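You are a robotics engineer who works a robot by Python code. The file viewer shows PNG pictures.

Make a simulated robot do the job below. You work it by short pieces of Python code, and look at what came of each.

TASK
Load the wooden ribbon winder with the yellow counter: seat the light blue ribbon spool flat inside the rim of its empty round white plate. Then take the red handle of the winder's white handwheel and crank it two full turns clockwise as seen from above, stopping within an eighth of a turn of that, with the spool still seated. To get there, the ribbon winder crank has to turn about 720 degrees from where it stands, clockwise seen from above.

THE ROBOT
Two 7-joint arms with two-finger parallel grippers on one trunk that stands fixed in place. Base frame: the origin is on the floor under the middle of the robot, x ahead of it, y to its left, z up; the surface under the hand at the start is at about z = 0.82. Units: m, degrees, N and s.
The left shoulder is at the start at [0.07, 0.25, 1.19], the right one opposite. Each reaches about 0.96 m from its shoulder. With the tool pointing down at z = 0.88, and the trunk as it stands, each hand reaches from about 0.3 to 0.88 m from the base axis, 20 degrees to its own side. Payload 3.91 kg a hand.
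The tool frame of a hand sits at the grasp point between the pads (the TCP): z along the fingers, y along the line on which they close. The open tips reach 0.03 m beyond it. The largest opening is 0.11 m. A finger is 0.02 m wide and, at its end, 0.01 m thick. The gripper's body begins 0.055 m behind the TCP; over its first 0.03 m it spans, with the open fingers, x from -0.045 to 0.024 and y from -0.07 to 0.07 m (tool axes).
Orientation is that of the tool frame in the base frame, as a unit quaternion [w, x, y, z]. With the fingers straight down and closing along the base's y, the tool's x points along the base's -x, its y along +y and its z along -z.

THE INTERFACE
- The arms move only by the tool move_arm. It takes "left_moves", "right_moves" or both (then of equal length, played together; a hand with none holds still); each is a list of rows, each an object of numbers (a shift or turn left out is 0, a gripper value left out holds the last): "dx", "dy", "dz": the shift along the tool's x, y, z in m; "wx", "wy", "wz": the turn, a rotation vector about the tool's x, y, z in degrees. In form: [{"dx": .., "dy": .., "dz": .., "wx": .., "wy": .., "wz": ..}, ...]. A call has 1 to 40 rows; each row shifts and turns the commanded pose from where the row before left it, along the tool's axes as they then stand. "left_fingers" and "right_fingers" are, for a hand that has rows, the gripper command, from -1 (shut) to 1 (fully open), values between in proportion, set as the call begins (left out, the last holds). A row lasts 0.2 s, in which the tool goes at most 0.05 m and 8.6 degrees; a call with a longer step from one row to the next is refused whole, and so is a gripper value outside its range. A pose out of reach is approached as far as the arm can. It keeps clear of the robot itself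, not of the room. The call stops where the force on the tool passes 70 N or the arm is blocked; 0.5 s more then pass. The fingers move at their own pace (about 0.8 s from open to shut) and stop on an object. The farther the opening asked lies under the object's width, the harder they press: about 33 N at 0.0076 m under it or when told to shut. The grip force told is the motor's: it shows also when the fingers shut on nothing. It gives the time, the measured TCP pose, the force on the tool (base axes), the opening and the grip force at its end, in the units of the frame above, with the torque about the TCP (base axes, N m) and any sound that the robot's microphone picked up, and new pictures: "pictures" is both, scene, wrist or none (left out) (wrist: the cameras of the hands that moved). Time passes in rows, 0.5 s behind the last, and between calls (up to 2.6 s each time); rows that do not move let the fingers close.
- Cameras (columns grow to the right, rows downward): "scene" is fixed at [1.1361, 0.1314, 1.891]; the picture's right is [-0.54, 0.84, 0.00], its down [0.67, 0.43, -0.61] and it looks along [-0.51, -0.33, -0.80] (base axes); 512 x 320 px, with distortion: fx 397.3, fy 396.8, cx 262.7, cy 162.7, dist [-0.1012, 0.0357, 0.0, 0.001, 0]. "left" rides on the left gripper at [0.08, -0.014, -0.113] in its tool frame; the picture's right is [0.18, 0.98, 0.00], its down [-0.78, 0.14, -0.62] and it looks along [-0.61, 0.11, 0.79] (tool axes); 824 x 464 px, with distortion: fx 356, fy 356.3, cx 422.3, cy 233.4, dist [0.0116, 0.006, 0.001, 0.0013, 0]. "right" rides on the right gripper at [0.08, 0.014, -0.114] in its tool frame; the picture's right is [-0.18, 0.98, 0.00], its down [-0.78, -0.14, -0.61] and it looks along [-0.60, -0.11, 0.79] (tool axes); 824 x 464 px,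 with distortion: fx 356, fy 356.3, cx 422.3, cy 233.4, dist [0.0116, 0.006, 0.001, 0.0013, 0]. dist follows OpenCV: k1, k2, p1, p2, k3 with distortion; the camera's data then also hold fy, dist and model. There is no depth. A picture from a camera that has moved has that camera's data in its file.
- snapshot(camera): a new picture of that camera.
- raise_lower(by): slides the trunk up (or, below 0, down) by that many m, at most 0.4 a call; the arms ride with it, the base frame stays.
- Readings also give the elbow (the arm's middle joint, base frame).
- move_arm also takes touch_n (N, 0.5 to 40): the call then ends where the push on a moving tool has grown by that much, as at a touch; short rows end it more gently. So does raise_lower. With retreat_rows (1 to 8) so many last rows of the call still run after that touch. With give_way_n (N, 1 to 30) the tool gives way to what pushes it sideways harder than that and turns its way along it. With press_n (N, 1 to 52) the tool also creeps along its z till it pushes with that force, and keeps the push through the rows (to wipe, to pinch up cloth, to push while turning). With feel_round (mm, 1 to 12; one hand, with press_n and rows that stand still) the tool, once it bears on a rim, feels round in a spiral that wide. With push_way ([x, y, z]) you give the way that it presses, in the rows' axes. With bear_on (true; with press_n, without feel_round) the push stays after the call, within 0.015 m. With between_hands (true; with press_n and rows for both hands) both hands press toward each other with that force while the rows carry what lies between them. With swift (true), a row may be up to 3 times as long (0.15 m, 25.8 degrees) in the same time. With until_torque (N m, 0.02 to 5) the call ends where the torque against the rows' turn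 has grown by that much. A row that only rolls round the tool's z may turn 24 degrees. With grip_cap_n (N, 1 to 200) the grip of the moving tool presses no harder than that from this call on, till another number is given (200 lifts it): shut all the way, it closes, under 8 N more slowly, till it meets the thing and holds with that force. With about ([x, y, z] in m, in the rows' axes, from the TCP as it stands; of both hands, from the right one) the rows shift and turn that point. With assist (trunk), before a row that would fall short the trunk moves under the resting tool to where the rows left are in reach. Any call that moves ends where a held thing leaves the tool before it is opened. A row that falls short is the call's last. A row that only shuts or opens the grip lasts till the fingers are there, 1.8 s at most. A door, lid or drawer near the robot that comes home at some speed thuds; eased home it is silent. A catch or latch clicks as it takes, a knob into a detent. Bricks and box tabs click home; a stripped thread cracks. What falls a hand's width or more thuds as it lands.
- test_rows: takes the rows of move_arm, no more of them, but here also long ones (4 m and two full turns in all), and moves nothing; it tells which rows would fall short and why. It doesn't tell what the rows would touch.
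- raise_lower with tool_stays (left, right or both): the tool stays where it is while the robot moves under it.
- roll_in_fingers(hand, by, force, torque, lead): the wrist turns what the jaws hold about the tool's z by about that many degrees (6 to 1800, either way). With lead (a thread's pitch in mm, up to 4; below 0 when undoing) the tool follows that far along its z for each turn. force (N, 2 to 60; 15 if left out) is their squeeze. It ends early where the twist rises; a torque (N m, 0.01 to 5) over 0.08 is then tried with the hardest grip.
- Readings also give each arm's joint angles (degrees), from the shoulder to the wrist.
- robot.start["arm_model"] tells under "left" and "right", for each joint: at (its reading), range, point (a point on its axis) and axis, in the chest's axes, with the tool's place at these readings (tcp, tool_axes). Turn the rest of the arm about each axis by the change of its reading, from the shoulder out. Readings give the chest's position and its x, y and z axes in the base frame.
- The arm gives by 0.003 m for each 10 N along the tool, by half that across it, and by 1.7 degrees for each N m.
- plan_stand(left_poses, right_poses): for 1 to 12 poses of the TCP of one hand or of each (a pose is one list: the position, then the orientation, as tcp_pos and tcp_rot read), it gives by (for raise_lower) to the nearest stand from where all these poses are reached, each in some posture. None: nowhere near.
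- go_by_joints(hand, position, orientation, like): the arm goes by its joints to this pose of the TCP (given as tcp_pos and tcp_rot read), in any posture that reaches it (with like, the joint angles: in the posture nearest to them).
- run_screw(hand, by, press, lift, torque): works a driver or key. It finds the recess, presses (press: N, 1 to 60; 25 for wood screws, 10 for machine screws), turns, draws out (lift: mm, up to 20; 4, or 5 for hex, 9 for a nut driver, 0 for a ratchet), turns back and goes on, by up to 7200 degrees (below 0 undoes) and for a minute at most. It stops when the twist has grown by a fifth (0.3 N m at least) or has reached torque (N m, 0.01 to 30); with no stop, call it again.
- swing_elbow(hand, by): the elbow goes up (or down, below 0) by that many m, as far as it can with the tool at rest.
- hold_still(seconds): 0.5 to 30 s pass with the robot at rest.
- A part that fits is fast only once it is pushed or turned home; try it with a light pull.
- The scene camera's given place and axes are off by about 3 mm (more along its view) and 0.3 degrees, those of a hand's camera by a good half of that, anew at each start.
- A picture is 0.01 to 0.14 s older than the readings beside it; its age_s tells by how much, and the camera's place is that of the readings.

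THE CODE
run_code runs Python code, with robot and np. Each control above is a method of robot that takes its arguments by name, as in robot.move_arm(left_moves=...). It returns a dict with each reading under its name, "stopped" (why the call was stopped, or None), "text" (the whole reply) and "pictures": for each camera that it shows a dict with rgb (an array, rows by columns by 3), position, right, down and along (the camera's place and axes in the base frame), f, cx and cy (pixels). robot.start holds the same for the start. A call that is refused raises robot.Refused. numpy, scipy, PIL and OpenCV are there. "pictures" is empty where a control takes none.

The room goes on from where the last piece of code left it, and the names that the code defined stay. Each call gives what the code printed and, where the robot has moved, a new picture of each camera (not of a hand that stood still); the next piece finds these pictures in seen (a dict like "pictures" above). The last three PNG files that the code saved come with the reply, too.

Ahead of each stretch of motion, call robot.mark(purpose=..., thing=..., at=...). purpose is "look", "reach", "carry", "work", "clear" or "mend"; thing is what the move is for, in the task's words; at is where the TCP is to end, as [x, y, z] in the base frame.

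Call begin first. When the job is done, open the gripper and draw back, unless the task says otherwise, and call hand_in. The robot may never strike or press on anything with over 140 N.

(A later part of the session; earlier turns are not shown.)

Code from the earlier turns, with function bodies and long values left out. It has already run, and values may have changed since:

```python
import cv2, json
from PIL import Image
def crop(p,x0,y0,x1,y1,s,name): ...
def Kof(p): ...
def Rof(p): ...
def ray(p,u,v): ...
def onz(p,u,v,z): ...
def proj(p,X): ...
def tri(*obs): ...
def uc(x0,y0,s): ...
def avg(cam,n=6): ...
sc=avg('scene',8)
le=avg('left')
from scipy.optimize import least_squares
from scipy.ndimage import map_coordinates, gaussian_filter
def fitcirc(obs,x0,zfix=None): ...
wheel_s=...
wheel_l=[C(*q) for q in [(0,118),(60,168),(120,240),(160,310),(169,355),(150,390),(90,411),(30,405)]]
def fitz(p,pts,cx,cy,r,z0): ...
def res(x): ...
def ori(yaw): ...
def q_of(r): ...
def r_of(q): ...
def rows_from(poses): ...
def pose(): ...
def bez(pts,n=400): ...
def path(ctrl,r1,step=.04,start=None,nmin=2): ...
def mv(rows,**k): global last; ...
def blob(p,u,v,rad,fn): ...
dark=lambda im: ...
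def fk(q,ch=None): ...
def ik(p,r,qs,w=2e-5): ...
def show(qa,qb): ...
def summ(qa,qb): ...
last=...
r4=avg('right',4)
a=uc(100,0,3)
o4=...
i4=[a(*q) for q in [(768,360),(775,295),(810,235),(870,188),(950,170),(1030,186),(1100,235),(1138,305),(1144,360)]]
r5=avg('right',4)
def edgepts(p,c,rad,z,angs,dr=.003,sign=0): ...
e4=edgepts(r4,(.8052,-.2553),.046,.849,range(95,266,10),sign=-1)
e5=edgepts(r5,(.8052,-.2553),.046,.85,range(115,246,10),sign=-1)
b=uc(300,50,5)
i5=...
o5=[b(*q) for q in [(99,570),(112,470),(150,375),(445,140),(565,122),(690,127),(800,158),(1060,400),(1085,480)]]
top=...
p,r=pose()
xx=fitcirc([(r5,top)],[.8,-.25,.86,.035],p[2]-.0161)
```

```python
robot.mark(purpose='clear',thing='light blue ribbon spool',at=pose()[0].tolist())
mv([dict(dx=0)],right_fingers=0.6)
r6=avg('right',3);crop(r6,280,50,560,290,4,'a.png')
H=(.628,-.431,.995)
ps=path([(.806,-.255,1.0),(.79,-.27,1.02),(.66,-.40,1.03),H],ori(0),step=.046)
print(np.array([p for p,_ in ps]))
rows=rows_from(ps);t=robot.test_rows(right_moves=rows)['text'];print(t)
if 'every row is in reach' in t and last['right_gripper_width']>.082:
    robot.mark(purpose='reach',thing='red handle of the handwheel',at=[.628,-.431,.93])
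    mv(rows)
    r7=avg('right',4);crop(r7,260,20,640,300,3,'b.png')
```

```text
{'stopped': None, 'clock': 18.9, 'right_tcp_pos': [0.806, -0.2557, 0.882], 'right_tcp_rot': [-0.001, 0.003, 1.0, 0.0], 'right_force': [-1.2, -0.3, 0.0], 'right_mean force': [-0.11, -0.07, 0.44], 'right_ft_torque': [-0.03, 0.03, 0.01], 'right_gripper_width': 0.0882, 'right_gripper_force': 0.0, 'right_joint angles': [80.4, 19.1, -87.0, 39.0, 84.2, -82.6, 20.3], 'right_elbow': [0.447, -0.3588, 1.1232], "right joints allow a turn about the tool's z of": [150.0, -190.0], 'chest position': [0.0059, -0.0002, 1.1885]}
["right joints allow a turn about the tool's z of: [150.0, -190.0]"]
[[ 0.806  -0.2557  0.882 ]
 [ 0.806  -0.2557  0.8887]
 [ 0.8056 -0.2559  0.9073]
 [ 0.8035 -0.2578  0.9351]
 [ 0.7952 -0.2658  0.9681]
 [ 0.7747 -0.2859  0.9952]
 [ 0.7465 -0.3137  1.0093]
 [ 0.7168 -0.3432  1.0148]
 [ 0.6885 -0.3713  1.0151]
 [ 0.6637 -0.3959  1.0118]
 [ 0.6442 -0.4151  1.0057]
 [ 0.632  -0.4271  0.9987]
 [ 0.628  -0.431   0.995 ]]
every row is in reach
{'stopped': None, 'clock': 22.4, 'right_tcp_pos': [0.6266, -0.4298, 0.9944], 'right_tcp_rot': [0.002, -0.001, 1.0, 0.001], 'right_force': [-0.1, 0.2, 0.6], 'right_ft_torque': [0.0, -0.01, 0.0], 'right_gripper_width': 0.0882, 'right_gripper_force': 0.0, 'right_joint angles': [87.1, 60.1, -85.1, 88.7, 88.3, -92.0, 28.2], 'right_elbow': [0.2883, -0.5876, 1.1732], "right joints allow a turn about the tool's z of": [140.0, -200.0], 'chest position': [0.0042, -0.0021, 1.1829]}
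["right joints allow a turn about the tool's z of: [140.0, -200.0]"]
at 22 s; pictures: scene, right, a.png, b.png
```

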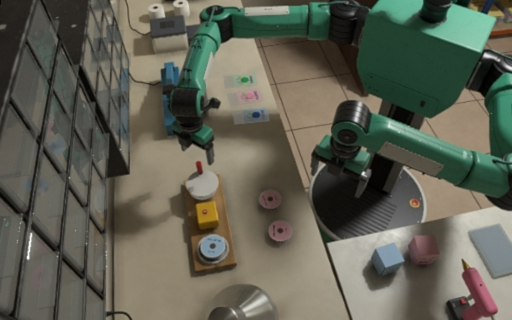

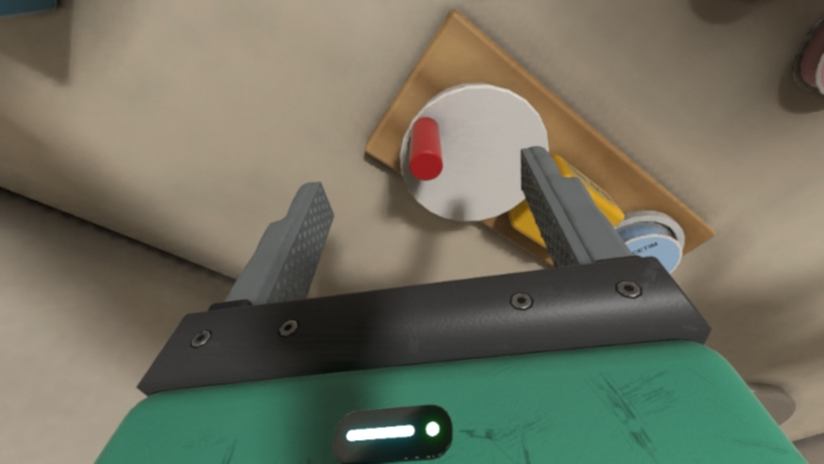

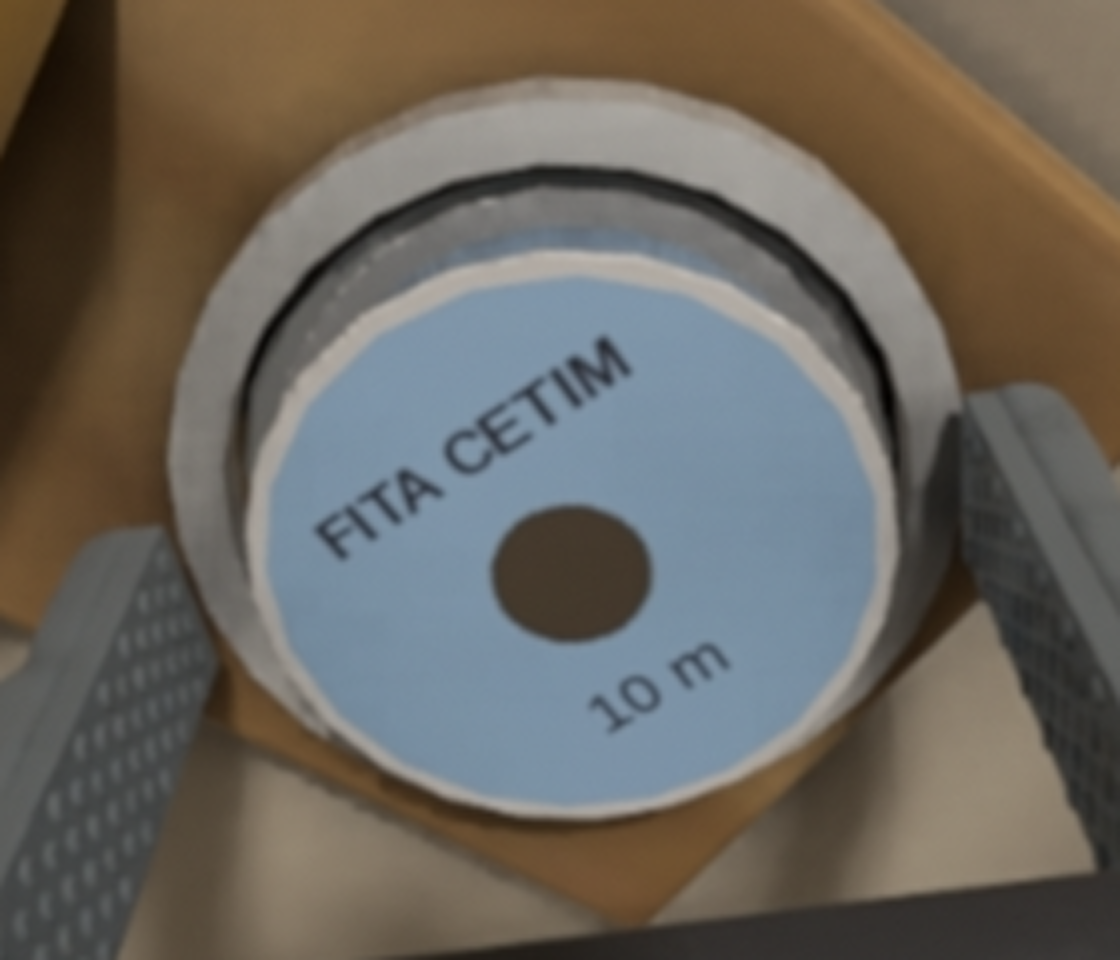

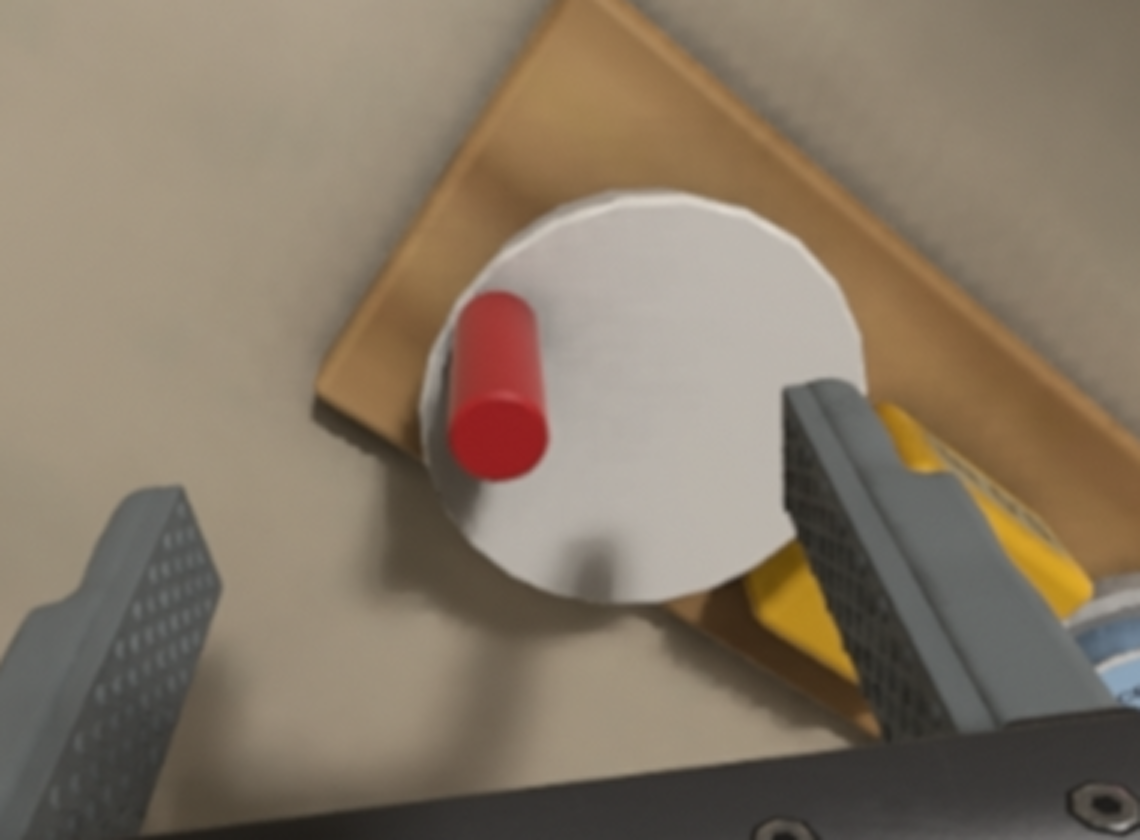

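```python
b=uc(260,20,3);aw=uc(178,152,16)
w7=[b(*q) for q in [(419,405),(428,350),(462,295),(500,253),(555,222),(620,199),(690,194),(750,210),(800,240),(838,283),(861,335),(790,543),(740,577),(680,598),(610,604),(550,593),(495,563),(450,515),(425,465)]]
print(fitcirc([(r7,w7),(sc,wheel_s),(le,wheel_l)],[.65,-.4,.88,.05]))
print(fitcirc([(r7,w7),(sc,wheel_s)],[.65,-.4,.88,.05]))
print(fitcirc([(r7,w7),(le,wheel_l)],[.65,-.4,.88,.05]))
ht=[b(*q) for q in [(449,440),(462,410),(497,395),(533,405),(549,435),(535,466),(497,481),(463,469)]]
hb=[b(*q) for q in [(456,330),(468,303),(497,291),(525,301),(538,325)]]
print('top',tri((r7,*b(499,438)),(sc,*aw(327,180))))
for z in [.882,.885,.888]:
    w=fitcirc([(r7,w7)],[.65,-.4,z,.05],z)[0];h=fitcirc([(r7,hb)],[.63,-.43,z,.009],z)[0];print(z,w,h,np.linalg.norm(w[:2]-h[:2]))
for z in [.925,.93,.935,.94]: print(z,fitcirc([(r7,ht)],[.63,-.43,z,.009],z)[0])
sc1=avg('scene',6);le1=avg('left',4)
crop(sc1,170,150,260,285,8,'a.png');crop(le1,0,20,260,250,4,'b.png');crop(r7,390,70,560,230,6,'c.png')
```

```text
(array([ 0.6607, -0.3984,  0.8881,  0.05  ]), np.float64(0.002077004106706801))
(array([ 0.6606, -0.3988,  0.8905,  0.0493]), np.float64(0.001504396193016325))
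(array([ 0.6634, -0.3999,  0.8843,  0.0507]), np.float64(0.001270588216001755))
top (array([ 0.6328, -0.4269,  0.9392]), [0.0014037604398161139, 0.0014037604398160805])
0.882 [ 0.6657 -0.3996  0.882   0.0515] [ 0.6375 -0.4287  0.8842  0.009 ] 0.04046500060702875
0.885 [ 0.6641 -0.3998  0.9213  0.0508] [ 0.6363 -0.4285  2.0535  0.0089] 0.03992903771260339
0.888 [ 0.6625 -0.4     0.888   0.0501] [ 0.6351 -0.4283  0.888   0.0088] 0.03939307576526478
0.925 [ 0.6411 -0.4293  0.893   0.0093]
0.93 [ 0.6386 -0.4289  0.93    0.009 ]
0.935 [ 0.636  -0.4285  0.935   0.0088]
0.94 [ 0.6334 -0.4281  0.9394  0.0085]
at 22 s; pictures: a.png, b.png, c.png
```

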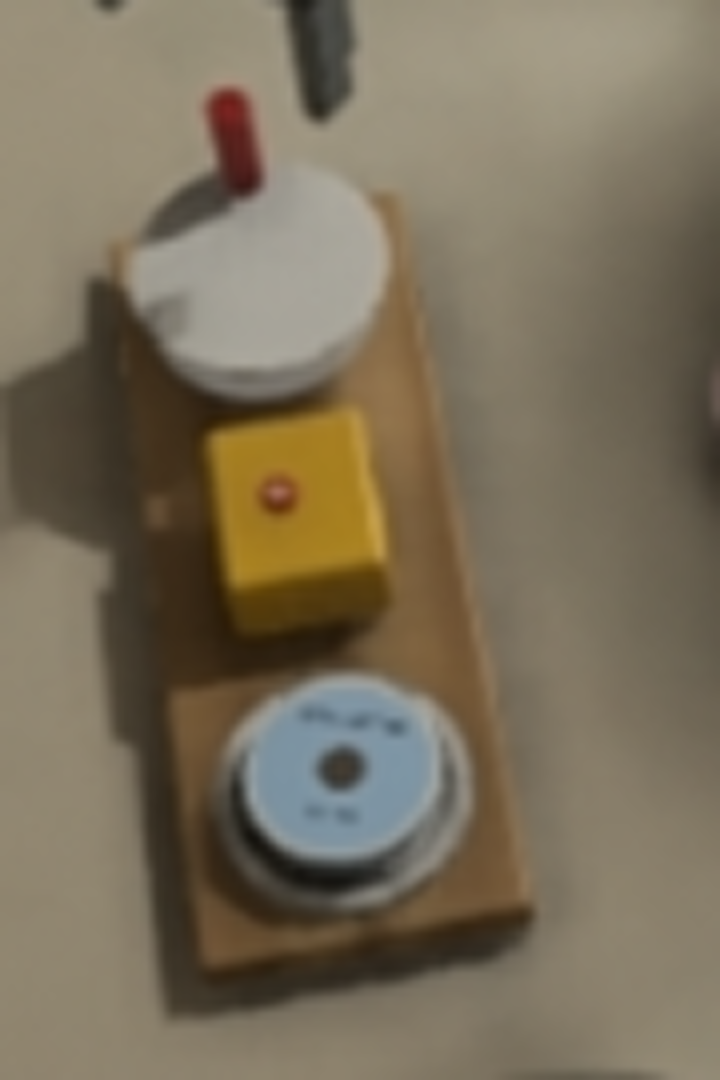

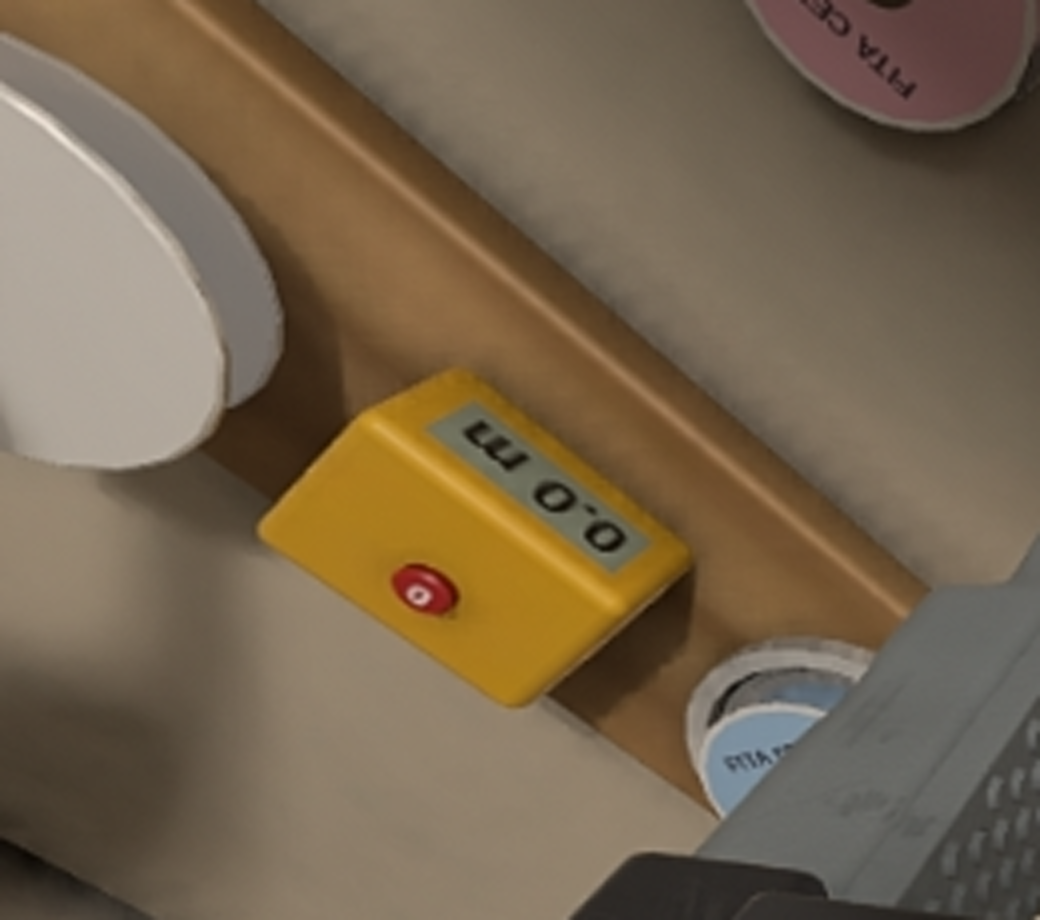

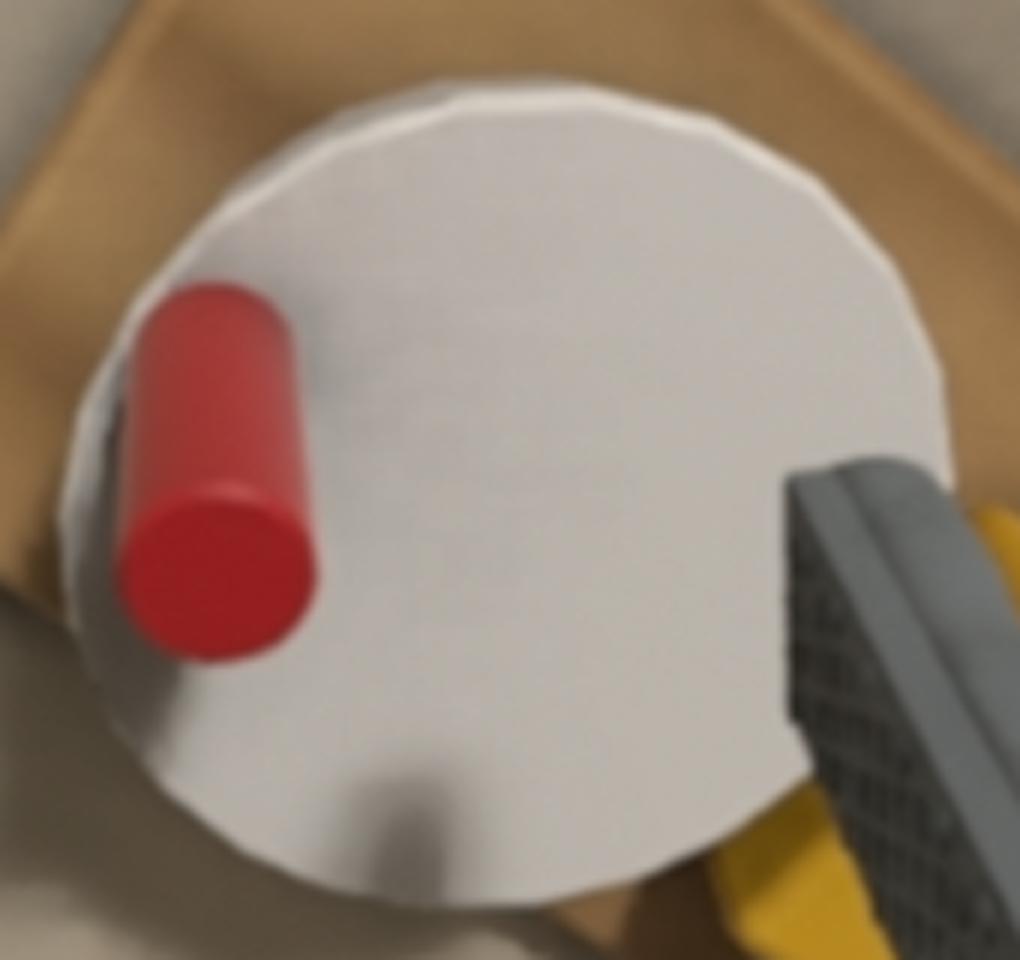

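```python
G=(.6335,-.4278,.933)
robot.mark(purpose='reach',thing='red handle of the handwheel',at=list(G))
mv(rows_from(path([(G[0],G[1],.975),G],ori(0),step=.022)),right_fingers=-0.15)
r8=avg('right',4);crop(r8,320,90,620,300,4,'a.png')
def circle(c,rad,a0,tot,z,step=18,ramp=(4,9,14)):
    n=int(round((tot-2*sum(ramp))/step));st=list(ramp)+[(tot-2*sum(ramp))/n]*n+list(ramp[::-1])
    an=np.radians(a0-np.r_[0,np.cumsum(st)])
    return [(np.array([c[0]+rad*np.cos(t),c[1]+rad*np.sin(t),z]),ori(0)) for t in an]
print(robot.test_rows(right_moves=rows_from(circle((.6615,-.3993),.04,225.5,720,.933,step=24)))['text'])
```

```text
{'stopped': None, 'clock': 24.1, 'right_tcp_pos': [0.6339, -0.4295, 0.9329], 'right_tcp_rot': [-0.002, -0.002, 1.0, 0.0], 'right_force': [-0.1, -0.6, -0.4], 'right_ft_torque': [-0.01, -0.01, 0.01], 'right_gripper_width': 0.0464, 'right_gripper_force': 0.1, 'right_joint angles': [81.2, 58.5, -86.5, 86.1, 85.6, -85.6, 27.5], 'right_elbow': [0.2945, -0.5777, 1.1546], "right joints allow a turn about the tool's z of": [140.0, -200.0], 'chest position': [0.0051, -0.0023, 1.1894]}
["right joints allow a turn about the tool's z of: [140.0, -200.0]"]
every row is in reach
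at 24 s; pictures: scene, right, a.png
```

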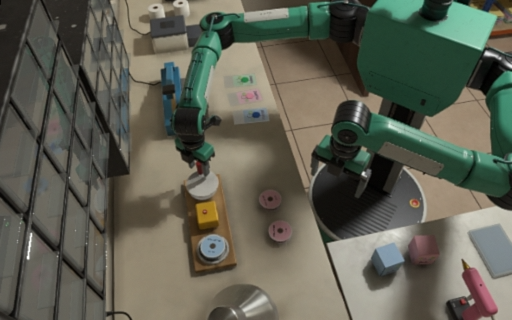

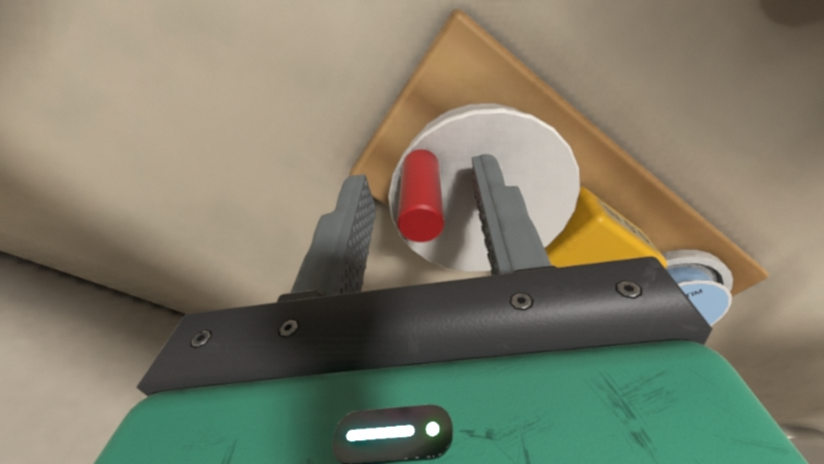

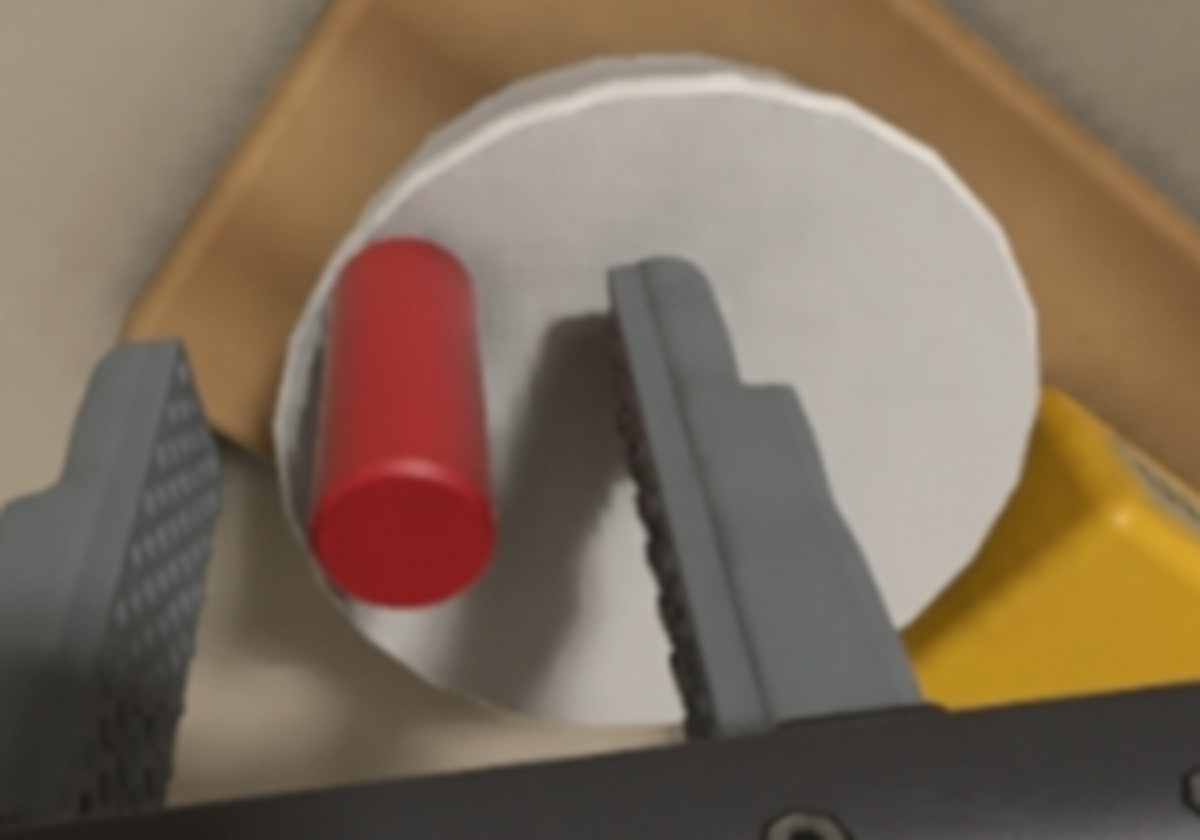

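```python
b=uc(320,90,4)
w8=[b(*q) for q in [(273,425),(293,335),(335,258),(400,188),(470,138),(550,102),(640,80),(740,77),(840,102),(932,153),(1000,225),(1036,315),(1030,440),(990,530),(910,625),(560,725),(440,690),(350,615),(290,520)]]
ht8=[b(*q) for q in [(312,535),(335,487),(405,463),(472,482),(498,533),(470,585),(400,608),(338,587)]]
hb8=[b(*q) for q in [(335,285),(358,250),(405,236),(450,249),(473,285)]]
print(fitcirc([(r7,w7),(r8,w8)],[.66,-.4,.88,.05]))
print(fitcirc([(r7,ht),(r8,ht8)],[.63,-.43,.93,.009]))
for z in [.884,.887,.89]:
    w=fitcirc([(r8,w8)],[.65,-.4,z,.05],z);h=fitcirc([(r8,hb8)],[.63,-.43,z,.009],z)[0];print(z,w,h,w[0][:2]-h[:2],np.linalg.norm(w[0][:2]-h[:2]))
for z in [.93,.935,.94]: print(z,fitcirc([(r8,ht8)],[.63,-.43,z,.009],z)[0])
```

```text
(array([ 0.6603, -0.401 ,  0.8923,  0.049 ]), np.float64(0.0005103379074510439))
(array([ 0.6326, -0.4285,  0.9414,  0.0085]), np.float64(0.00037994802671458753))
0.884 (array([ 0.666 , -0.4008,  0.8794,  0.0515]), np.float64(0.00028948817816147637)) [ 0.6372 -0.43    0.8883  0.009 ] [0.0288 0.0292] 0.040988845152664016
0.887 (array([ 0.664 , -0.4011,  0.887 ,  0.0506]), np.float64(0.00028421195446172703)) [ 0.6357 -0.4297  0.887   0.0089] [0.0283 0.0286] 0.0402416961067625
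0.89 (array([ 0.662 , -0.4013,  0.89  ,  0.0497]), np.float64(0.000278935742372349)) [ 0.6342 -0.4295  0.8906  0.0087] [0.0277 0.0281] 0.039494645572329456
0.93 [ 0.6407 -0.4304  0.93    0.0095]
0.935 [ 0.6371 -0.4298  0.9209  0.0091]
0.94 [ 0.6334 -0.4291  0.9355  0.0087]
at 24 s; pictures: none, as the robot has not moved
```

```python
mv([dict(dx=0)],right_fingers=-1,grip_cap_n=8)
p0=pose()[0];CEN=p0[:2]+[.028,.0284];RAD=float(np.hypot(.028,.0284));A0=float(np.degrees(np.arctan2(-.0284,-.028)));print(CEN,RAD,A0)
r9=avg('right',2)
if .012<last['right_gripper_width']<.022 and np.linalg.norm(last['right_force'])<8:
    ps=circle(CEN,RAD,A0,120,p0[2],step=14,ramp=(5,11))
    robot.mark(purpose='work',thing='red handle of the handwheel',at=ps[-1][0].tolist())
    mv(rows_from(ps))
r10=avg('right',3);crop(r9,260,60,620,300,3,'a.png');crop(r10,260,60,620,300,3,'b.png')
```

```text
{'stopped': None, 'clock': 26.4, 'right_tcp_pos': [0.6338, -0.4293, 0.9329], 'right_tcp_rot': [-0.002, -0.001, 1.0, -0.001], 'right_force': [-0.4, -0.5, 1.4], 'right_mean force': [-0.19, -0.31, 0.07], 'right_ft_torque': [-0.03, -0.06, -0.02], 'right_gripper_width': 0.0175, 'right_gripper_force': 10.2, 'right_joint angles': [81.1, 58.4, -86.4, 86.1, 85.5, -85.7, 27.6], 'right_elbow': [0.2924, -0.5794, 1.1554], "right joints allow a turn about the tool's z of": [140.0, -200.0], 'chest position': [0.0049, -0.0024, 1.1894]}
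["right joints allow a turn about the tool's z of: [140.0, -200.0]"]
[ 0.6618 -0.4009] 0.03988182543465131 -134.59365376669098
{'stopped': None, 'clock': 28.7, 'right_tcp_pos': [0.6512, -0.3619, 0.933], 'right_tcp_rot': [-0.003, 0.002, 1.0, 0.0], 'right_force': [0.5, -0.7, 0.0], 'right_ft_torque': [-0.01, 0.1, -0.04], 'right_gripper_width': 0.0175, 'right_gripper_force': 5.5, 'right_joint angles': [81.8, 51.7, -87.1, 86.1, 85.1, -86.2, 34.5], 'right_elbow': [0.3324, -0.5542, 1.153], "right joints allow a turn about the tool's z of": [140.0, -200.0], 'chest position': [0.0054, -0.0022, 1.1899]}
["right joints allow a turn about the tool's z of: [140.0, -200.0]"]
at 29 s; pictures: scene, right, a.png, b.png
```

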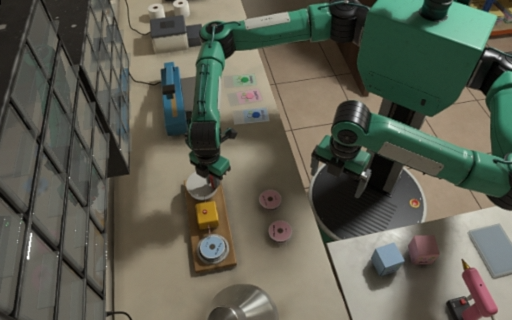

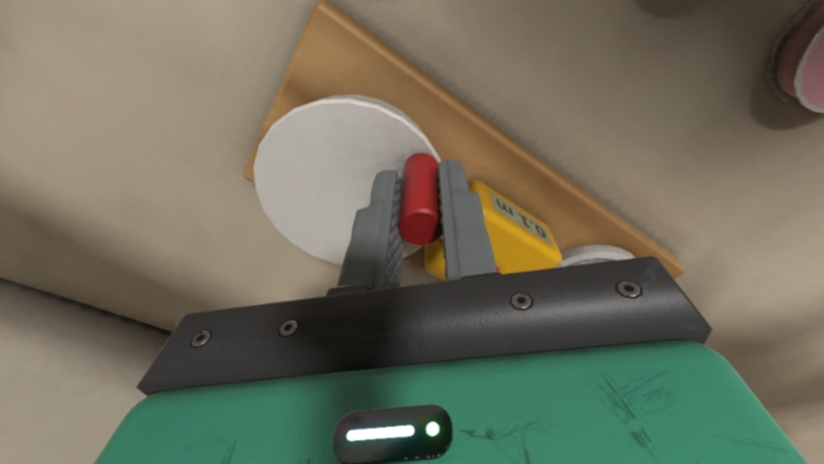

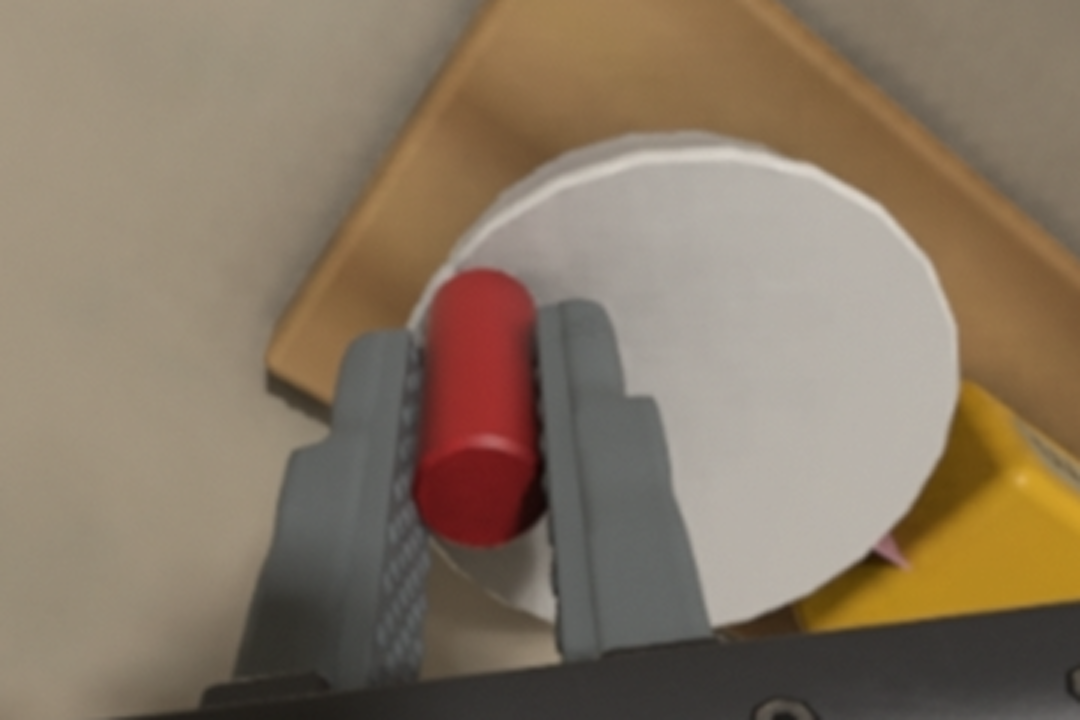

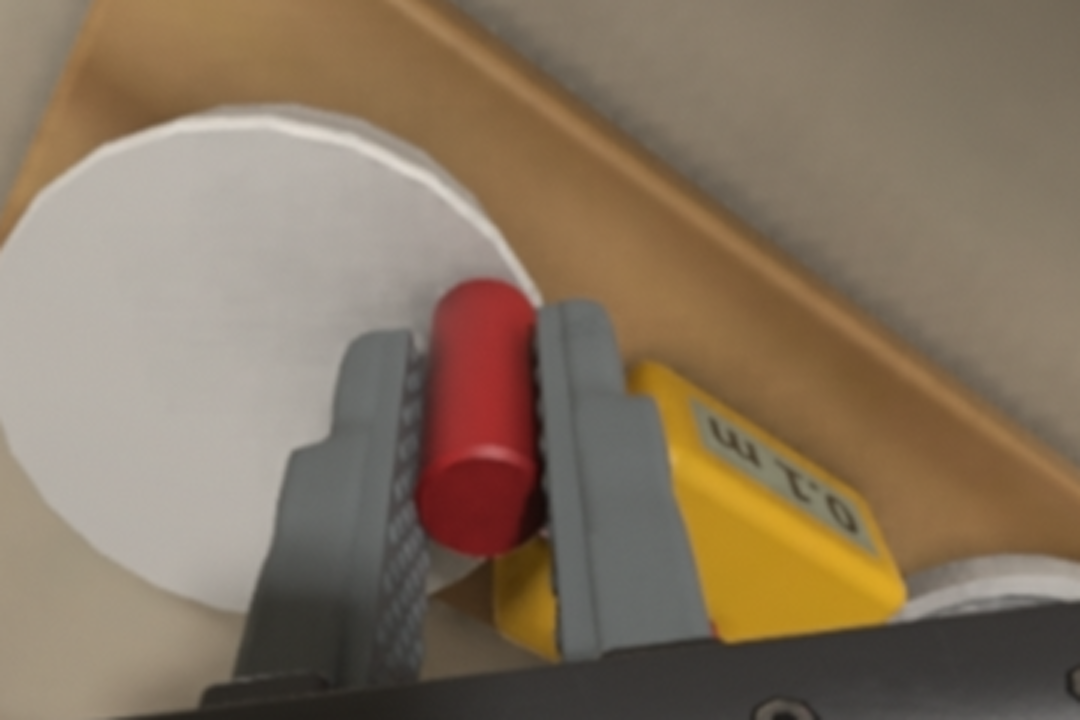

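```python
ps=circle(CEN,RAD,A0-120,240,p0[2],step=15,ramp=(5,11))
robot.mark(purpose='work',thing='red handle of the handwheel',at=ps[-1][0].tolist())
mv(rows_from(ps))
def redc(p):
    im=p['rgb'][120:280,380:470].astype(float);m=(im[...,0]>1.9*im[...,1])&(im[...,0]>50)&(im[...,1]<1.5*im[...,2]+10);ys,xs=np.nonzero(m);return xs.mean()+380,ys.mean()+120,len(xs)
r11=avg('right',2);print(redc(r9),redc(r10),redc(r11))
```

```text
{'stopped': None, 'clock': 32.8, 'right_tcp_pos': [0.6311, -0.4315, 0.9334], 'right_tcp_rot': [-0.002, 0.004, 1.0, 0.0], 'right_force': [-5.4, -10.9, 0.9], 'right_ft_torque': [-0.01, -0.02, -0.14], 'right_gripper_width': 0.0178, 'right_gripper_force': 7.6, 'right_joint angles': [80.8, 58.7, -86.0, 86.2, 85.4, -86.1, 27.9], 'right_elbow': [0.291, -0.5844, 1.1562], "right joints allow a turn about the tool's z of": [140.0, -200.0], 'chest position': [0.0037, -0.0029, 1.1898]}
["right joints allow a turn about the tool's z of: [140.0, -200.0]"]
(np.float64(418.81530944625405), np.float64(197.11074918566777), 3070) (np.float64(419.6146911519199), np.float64(200.71752921535892), 2995) (np.float64(419.51444851444853), np.float64(210.9145299145299), 2457)
at 33 s; pictures: scene, right
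```

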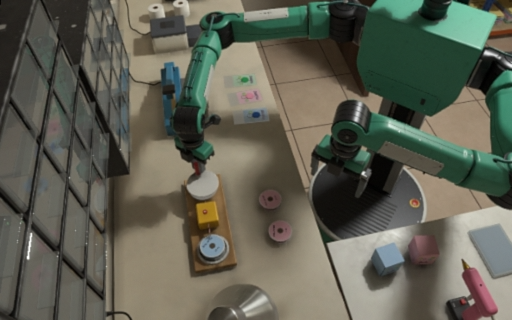

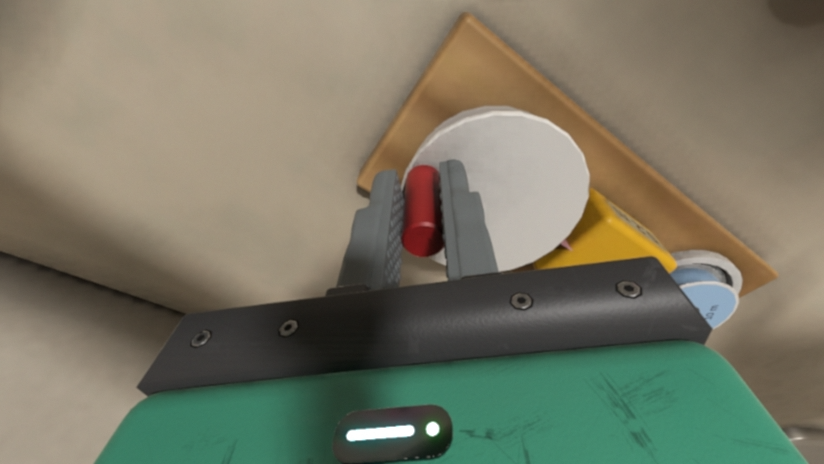

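```python
h=robot.hold_still(seconds=0.5);print({k:h[k] for k in h if k.startswith('right')});last=h
r12=avg('right',4);print(redc(r12));crop(r12,320,90,620,300,4,'a.png');crop(r9,320,90,620,300,4,'b.png')
print(onz(r8,457,10,.836),onz(r10,322,1,.836),onz(r12,468,13,.836))
print(onz(r8,767,275,.836),onz(r10,683,271,.836),onz(r12,777,275,.836))
sc2=avg('scene',6)
Image.fromarray(np.hstack([cv2.resize(s['rgb'][150:285,170:260],None,fx=7,fy=7,interpolation=cv2.INTER_CUBIC) for s in (sc1,sc2)])).save('c.png')
```

```text
{'right_tcp_pos': [0.6311, -0.4314, 0.9334], 'right_tcp_rot': [-0.002, 0.004, 1.0, -0.001], 'right_force': [-5.4, -10.6, 1.2], 'right_mean force': [-5.32, -11.0, 0.98], 'right_ft_torque': [0.03, 0.0, -0.17], 'right_gripper_width': 0.0178, 'right_gripper_force': 7.6, 'right_joint angles': [80.8, 58.7, -86.0, 86.2, 85.4, -86.1, 28.0], 'right_elbow': [0.291, -0.5844, 1.1562]}
(np.float64(419.4820408163265), np.float64(210.96204081632652), 2450)
[ 0.5794 -0.4011  0.836 ] [ 0.5795 -0.3993  0.836 ] [ 0.5779 -0.3996  0.836 ]
[ 0.8087 -0.1745  0.836 ] [ 0.8065 -0.1778  0.836 ] [ 0.8067 -0.175   0.836 ]
at 33 s; pictures: scene, a.png, b.png, c.png
```

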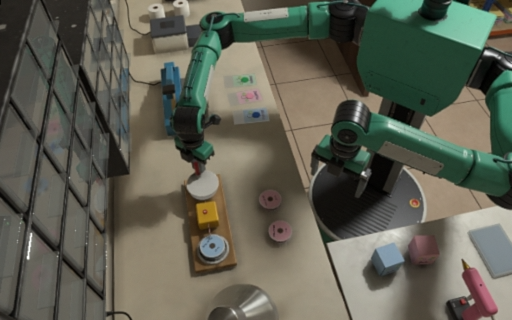

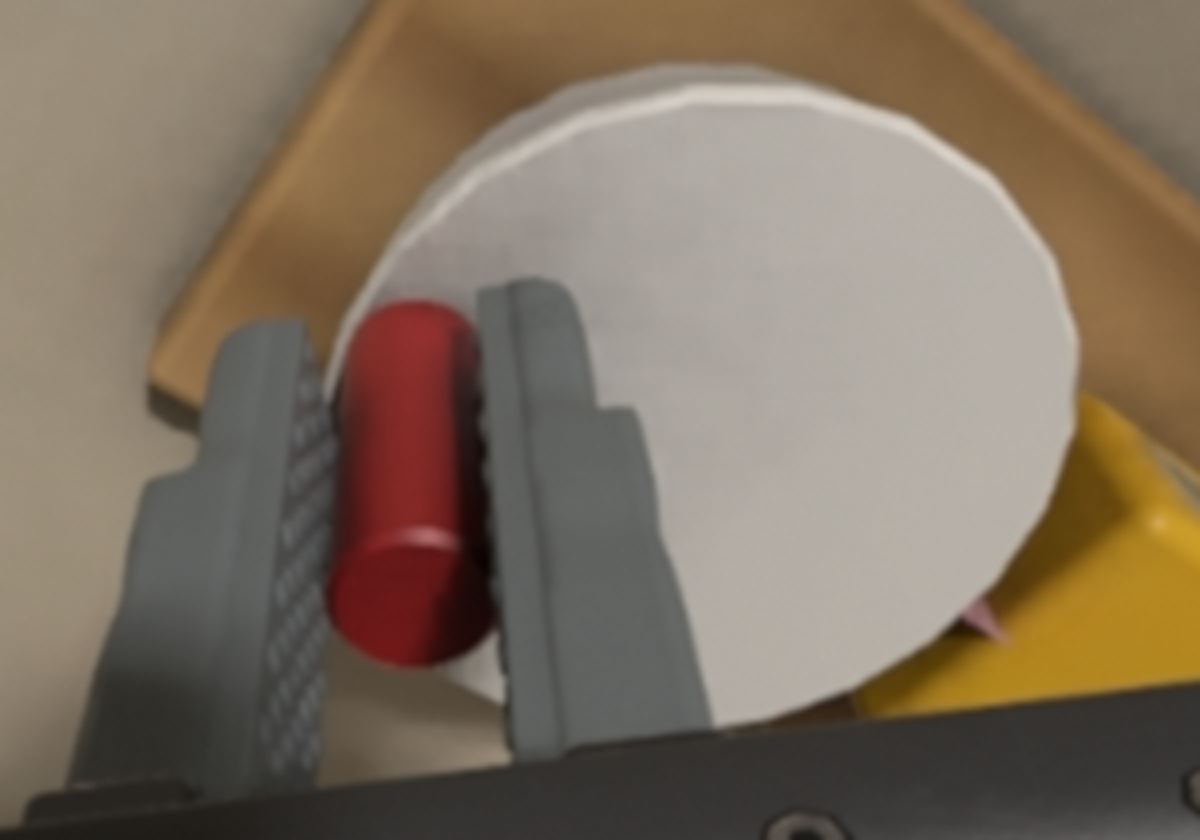

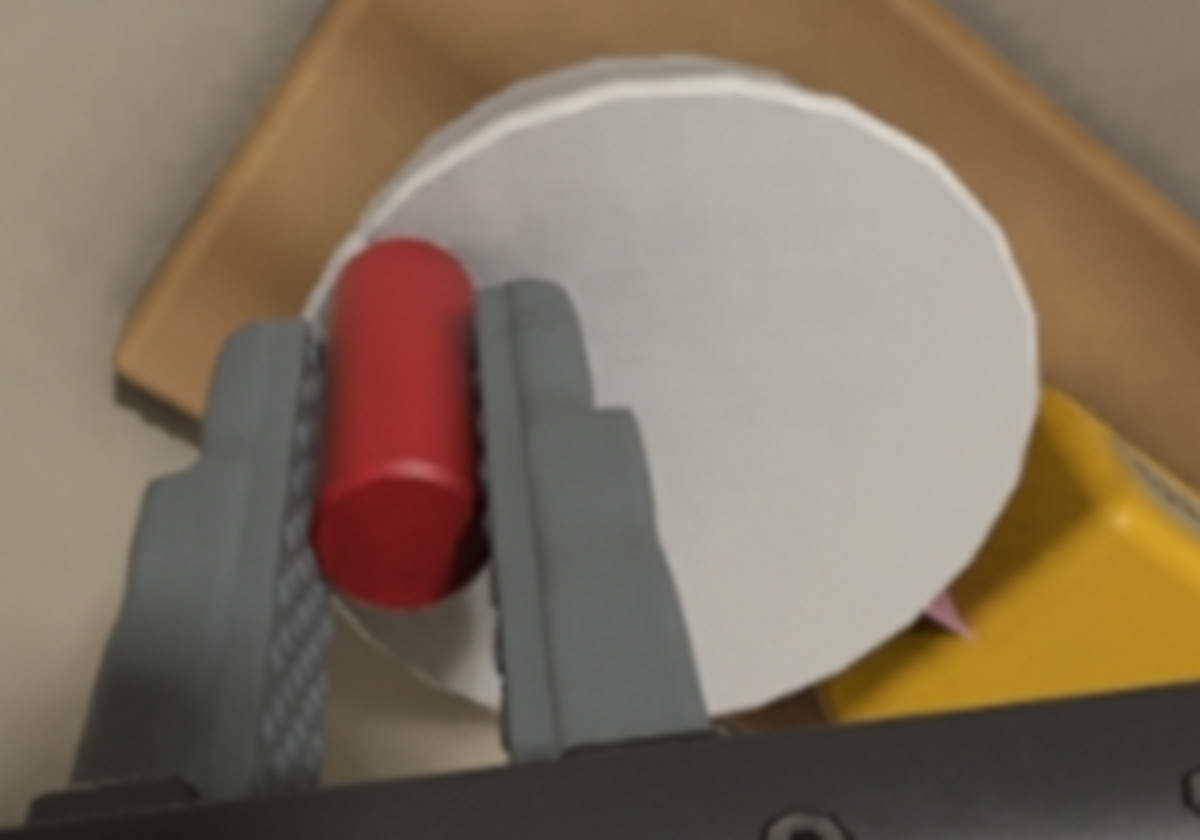

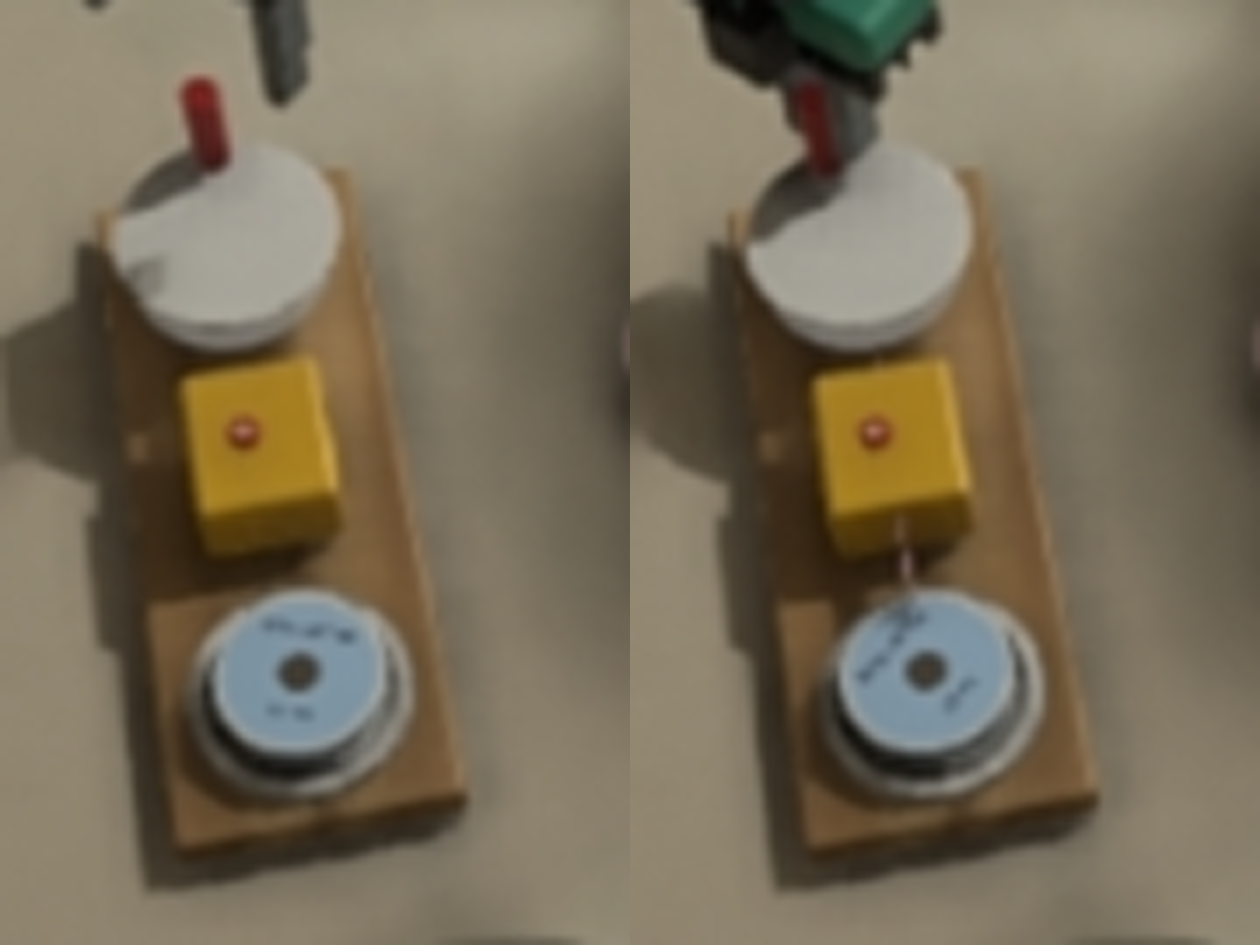

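```python
def sim(cmdf,th0,tot,mu,ex,ey,eR,N=7.6,kx=2.5,ky=5.,tw=10.,n=9000,h0=None,thw0=None):
    # mm, N; cmdf(theta_deg, progress_deg)->(x,y) about the nominal centre
    Rr=40.+eR;th=np.full(mu.shape,np.radians(th0 if thw0 is None else thw0));c0=cmdf(th0,0)
    hx=np.zeros_like(mu)+c0[0];s1=np.zeros_like(mu);s2=s1.copy();kt=15.;log=[]
    for i in range(n):
        pr=tot*i/(n-1);cx,cy=cmdf(th0-pr,pr)
        X=ex+Rr*np.cos(th);Y=ey+Rr*np.sin(th);Fy=ky*(cy-Y)
        N1=np.maximum(np.maximum(N+Fy/2,Fy),0);N2=N1-Fy
        s1=np.clip(s1,-mu*N1,mu*N1);s2=np.clip(s2,-mu*N2,mu*N2);Fx=s1+s2
        T=(-np.sin(th)*Fx+np.cos(th)*Fy)+9*(s1-s2)/Rr
        T=np.sign(T)*np.maximum(np.abs(T)-tw/Rr,0)
        dth=.012*T/Rr;dh=.012*(kx*(cx-hx)-Fx);dX=-Rr*np.sin(th)*dth
        s1+=kt*(dh-dX-9*dth);s2+=kt*(dh-dX+9*dth);th=th+dth;hx=hx+dh
        if i%100==0 or i==n-1: log.append([np.full(mu.shape,th0-pr),np.degrees(th),X-hx,Fx,Fy])
    return np.array(log)
circ=lambda t,pr:(40*np.cos(np.radians(t)),40*np.sin(np.radians(t)))
mu=np.array([.6,.8,1.,1.3]);z=0*mu
L=sim(circ,225.4,420,mu,z,z,z+.5,n=12000)
for l in L[::6]: print(round(l[0,0]),'off',l[2].round(1),'Fx',l[3].round(0),'Fy',l[4].round(0))
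```

```text
225 off [-0.4 -0.4 -0.4 -0.4] Fx [0. 0. 0. 0.] Fy [2. 2. 2. 2.]
204 off [1.5 2.  2.  1.9] Fx [4. 6. 6. 5.] Fy [7. 8. 8. 9.]
183 off [0.6 1.3 2.1 3.8] Fx [ 3.  4.  6. 10.] Fy [5. 5. 6. 8.]
162 off [0.4 0.8 1.3 2.1] Fx [2. 3. 5. 7.] Fy [4. 4. 5. 5.]
141 off [0.2 0.5 0.8 1.4] Fx [2. 3. 4. 5.] Fy [4. 4. 4. 4.]
120 off [-0.6 -0.3  0.   0.5] Fx [2. 3. 4. 5.] Fy [4. 4. 4. 4.]
99 off [-3.  -2.6 -2.3 -1.8] Fx [3. 4. 4. 5.] Fy [3. 3. 3. 3.]
78 off [-5.8 -5.5 -5.3 -4.9] Fx [3. 3. 3. 4.] Fy [-7. -7. -7. -7.]
57 off [-8.5 -8.3 -8.1 -7.8] Fx [-4. -4. -4. -4.] Fy [-22. -21. -21. -20.]
36 off [-11.  -11.  -10.8 -10.5] Fx [-18. -18. -18. -18.] Fy [-29. -29. -29. -28.]
15 off [ -1.8  -4.   -6.  -13. ] Fx [ -5. -10. -15. -30.] Fy [ -6.  -8. -10. -23.]
-6 off [-0.5 -1.  -2.7 -5.2] Fx [ -2.  -4.  -8. -14.] Fy [-4. -5. -4. -4.]
-27 off [-0.3 -0.7 -1.1 -2.4] Fx [-2. -3. -4. -7.] Fy [-4. -4. -4. -3.]
-48 off [ 0.  -0.3 -0.6 -1.1] Fx [-2. -3. -4. -5.] Fy [-4. -4. -4. -4.]
-69 off [1.4 1.1 0.7 0.3] Fx [-2. -3. -4. -5.] Fy [-4. -4. -4. -4.]
-90 off [4.1 3.8 3.5 3.1] Fx [-3. -4. -4. -5.] Fy [-0. -0. -0.  0.]
-111 off [7.  6.8 6.6 6.2] Fx [-0. -0. -1. -1.] Fy [13. 13. 13. 13.]
-132 off [9.7 9.5 9.3 9. ] Fx [10. 10. 10.  9.] Fy [27. 26. 26. 25.]
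-153 off [ 3.8 10.9 12.  11.7] Fx [ 9. 20. 24. 24.] Fy [10. 26. 28. 27.]
-174 off [0.7 2.6 4.5 7.1] Fx [ 3.  7. 12. 18.] Fy [5. 5. 6. 8.]
-195 off [0.4 0.9 1.5 3.9] Fx [ 2.  3.  5. 11.] Fy [4. 4. 5. 3.]
at 33 s; pictures: none, as the robot has not moved
```

```python
b=uc(320,90,4)
w12=[b(*q) for q in [(335,345),(400,240),(470,175),(570,115),(690,86),(800,85),(910,120),(990,175),(1050,255),(1079,350),(1065,465),(1005,572),(920,655),(800,712),(470,685)]]
hb12=[b(*q) for q in [(347,350),(370,314),(415,300),(455,310),(477,340)]]
w=fitcirc([(r12,w12)],[.65,-.4,.888,.05],.888)[0]
hh=least_squares(lambda x:[np.linalg.norm(onz(r12,u,v,.888)[:2]-x)-.0088 for u,v in hb12],[.64,-.43]).x
TH1=np.degrees(np.arctan2(*(hh-w[:2])[::-1]))%360;print(w,hh,TH1,np.linalg.norm(hh-w[:2]),hh-pose()[0][:2])
import itertools,time
rng=np.random.default_rng(0)
Kc=24;mu=rng.uniform(.6,1.3,Kc);ex=rng.uniform(-1.8,1.8,Kc);ey=rng.uniform(-1.8,1.8,Kc);eR=rng.uniform(-.5,1.2,Kc)
grid=np.array(list(itertools.product([0,3,4.5,6],[130,150,170,190],[0,1,2],[-1.5,0,1.5])))
Aa,ph,yb,yc=[grid[:,i,None] for i in range(4)]
def cf(t,pr):
    o=lambda t:Aa*np.cos(np.radians(t-ph));yy=lambda t:yb*np.sin(np.radians(t))+yc*np.cos(np.radians(t));f=max(0,1-pr/40)
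    return 40*np.cos(np.radians(t))-o(t)+f*o(TH1),40*np.sin(np.radians(t))+yy(t)-f*yy(TH1)
t0=time.time();one=np.ones((len(grid),1))
L=sim(cf,TH1,TH1-225.4+362,one*mu,one*ex,one*ey,one*eR,kx=3.,ky=3.5,n=10000)
mo=np.abs(L[:,2]).max(0);mf=np.hypot(L[:,3],L[:,4]).max(0);print(time.time()-t0)
sco=mo.max(1)+mo.mean(1)+.1*mf.mean(1)
for i in list(np.argsort(sco)[:10])+[1]: print(grid[i],mo[i].max().round(1),mo[i].mean().round(1),mf[i].max().round(0),mf[i].mean().round(0),L[-1,1,i].mean())
```

```text
[ 0.6615 -0.4007  0.8902  0.0502] [ 0.6398 -0.4343] 237.27337442899113 0.039982490059439 [ 0.0087 -0.0029]
3.1374471187591553
[  6.  130.    0.   -1.5] 10.9 9.0 36.0 27.0 -129.14626637371654
[  6.  150.    0.   -1.5] 11.5 9.4 33.0 24.0 -130.5736820772786
[  6. 130.   0.   0.] 11.8 9.3 37.0 27.0 -126.71117974347588
[  4.5 130.    0.   -1.5] 12.0 9.3 41.0 31.0 -127.73024714762978
[  6.  170.    0.   -1.5] 12.4 10.3 31.0 23.0 -131.2565974736622
[  6. 150.   0.   0.] 12.6 10.1 33.0 25.0 -128.17556693642476
[  4.5 150.    0.   -1.5] 12.6 9.9 38.0 28.0 -128.8315840194335
[  6.  130.    0.    1.5] 13.1 10.3 38.0 27.0 -124.39905035370292
[  4.5 130.    0.    0. ] 13.3 10.3 42.0 31.0 -125.26574936680397
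[  3.  130.    0.   -1.5] 13.1 10.4 45.0 34.0 -126.26320221900293
[  0. 130.   0.   0.] 17.0 13.8 58.0 42.0 -120.66052538827545
at 33 s; pictures: none, as the robot has not moved
```

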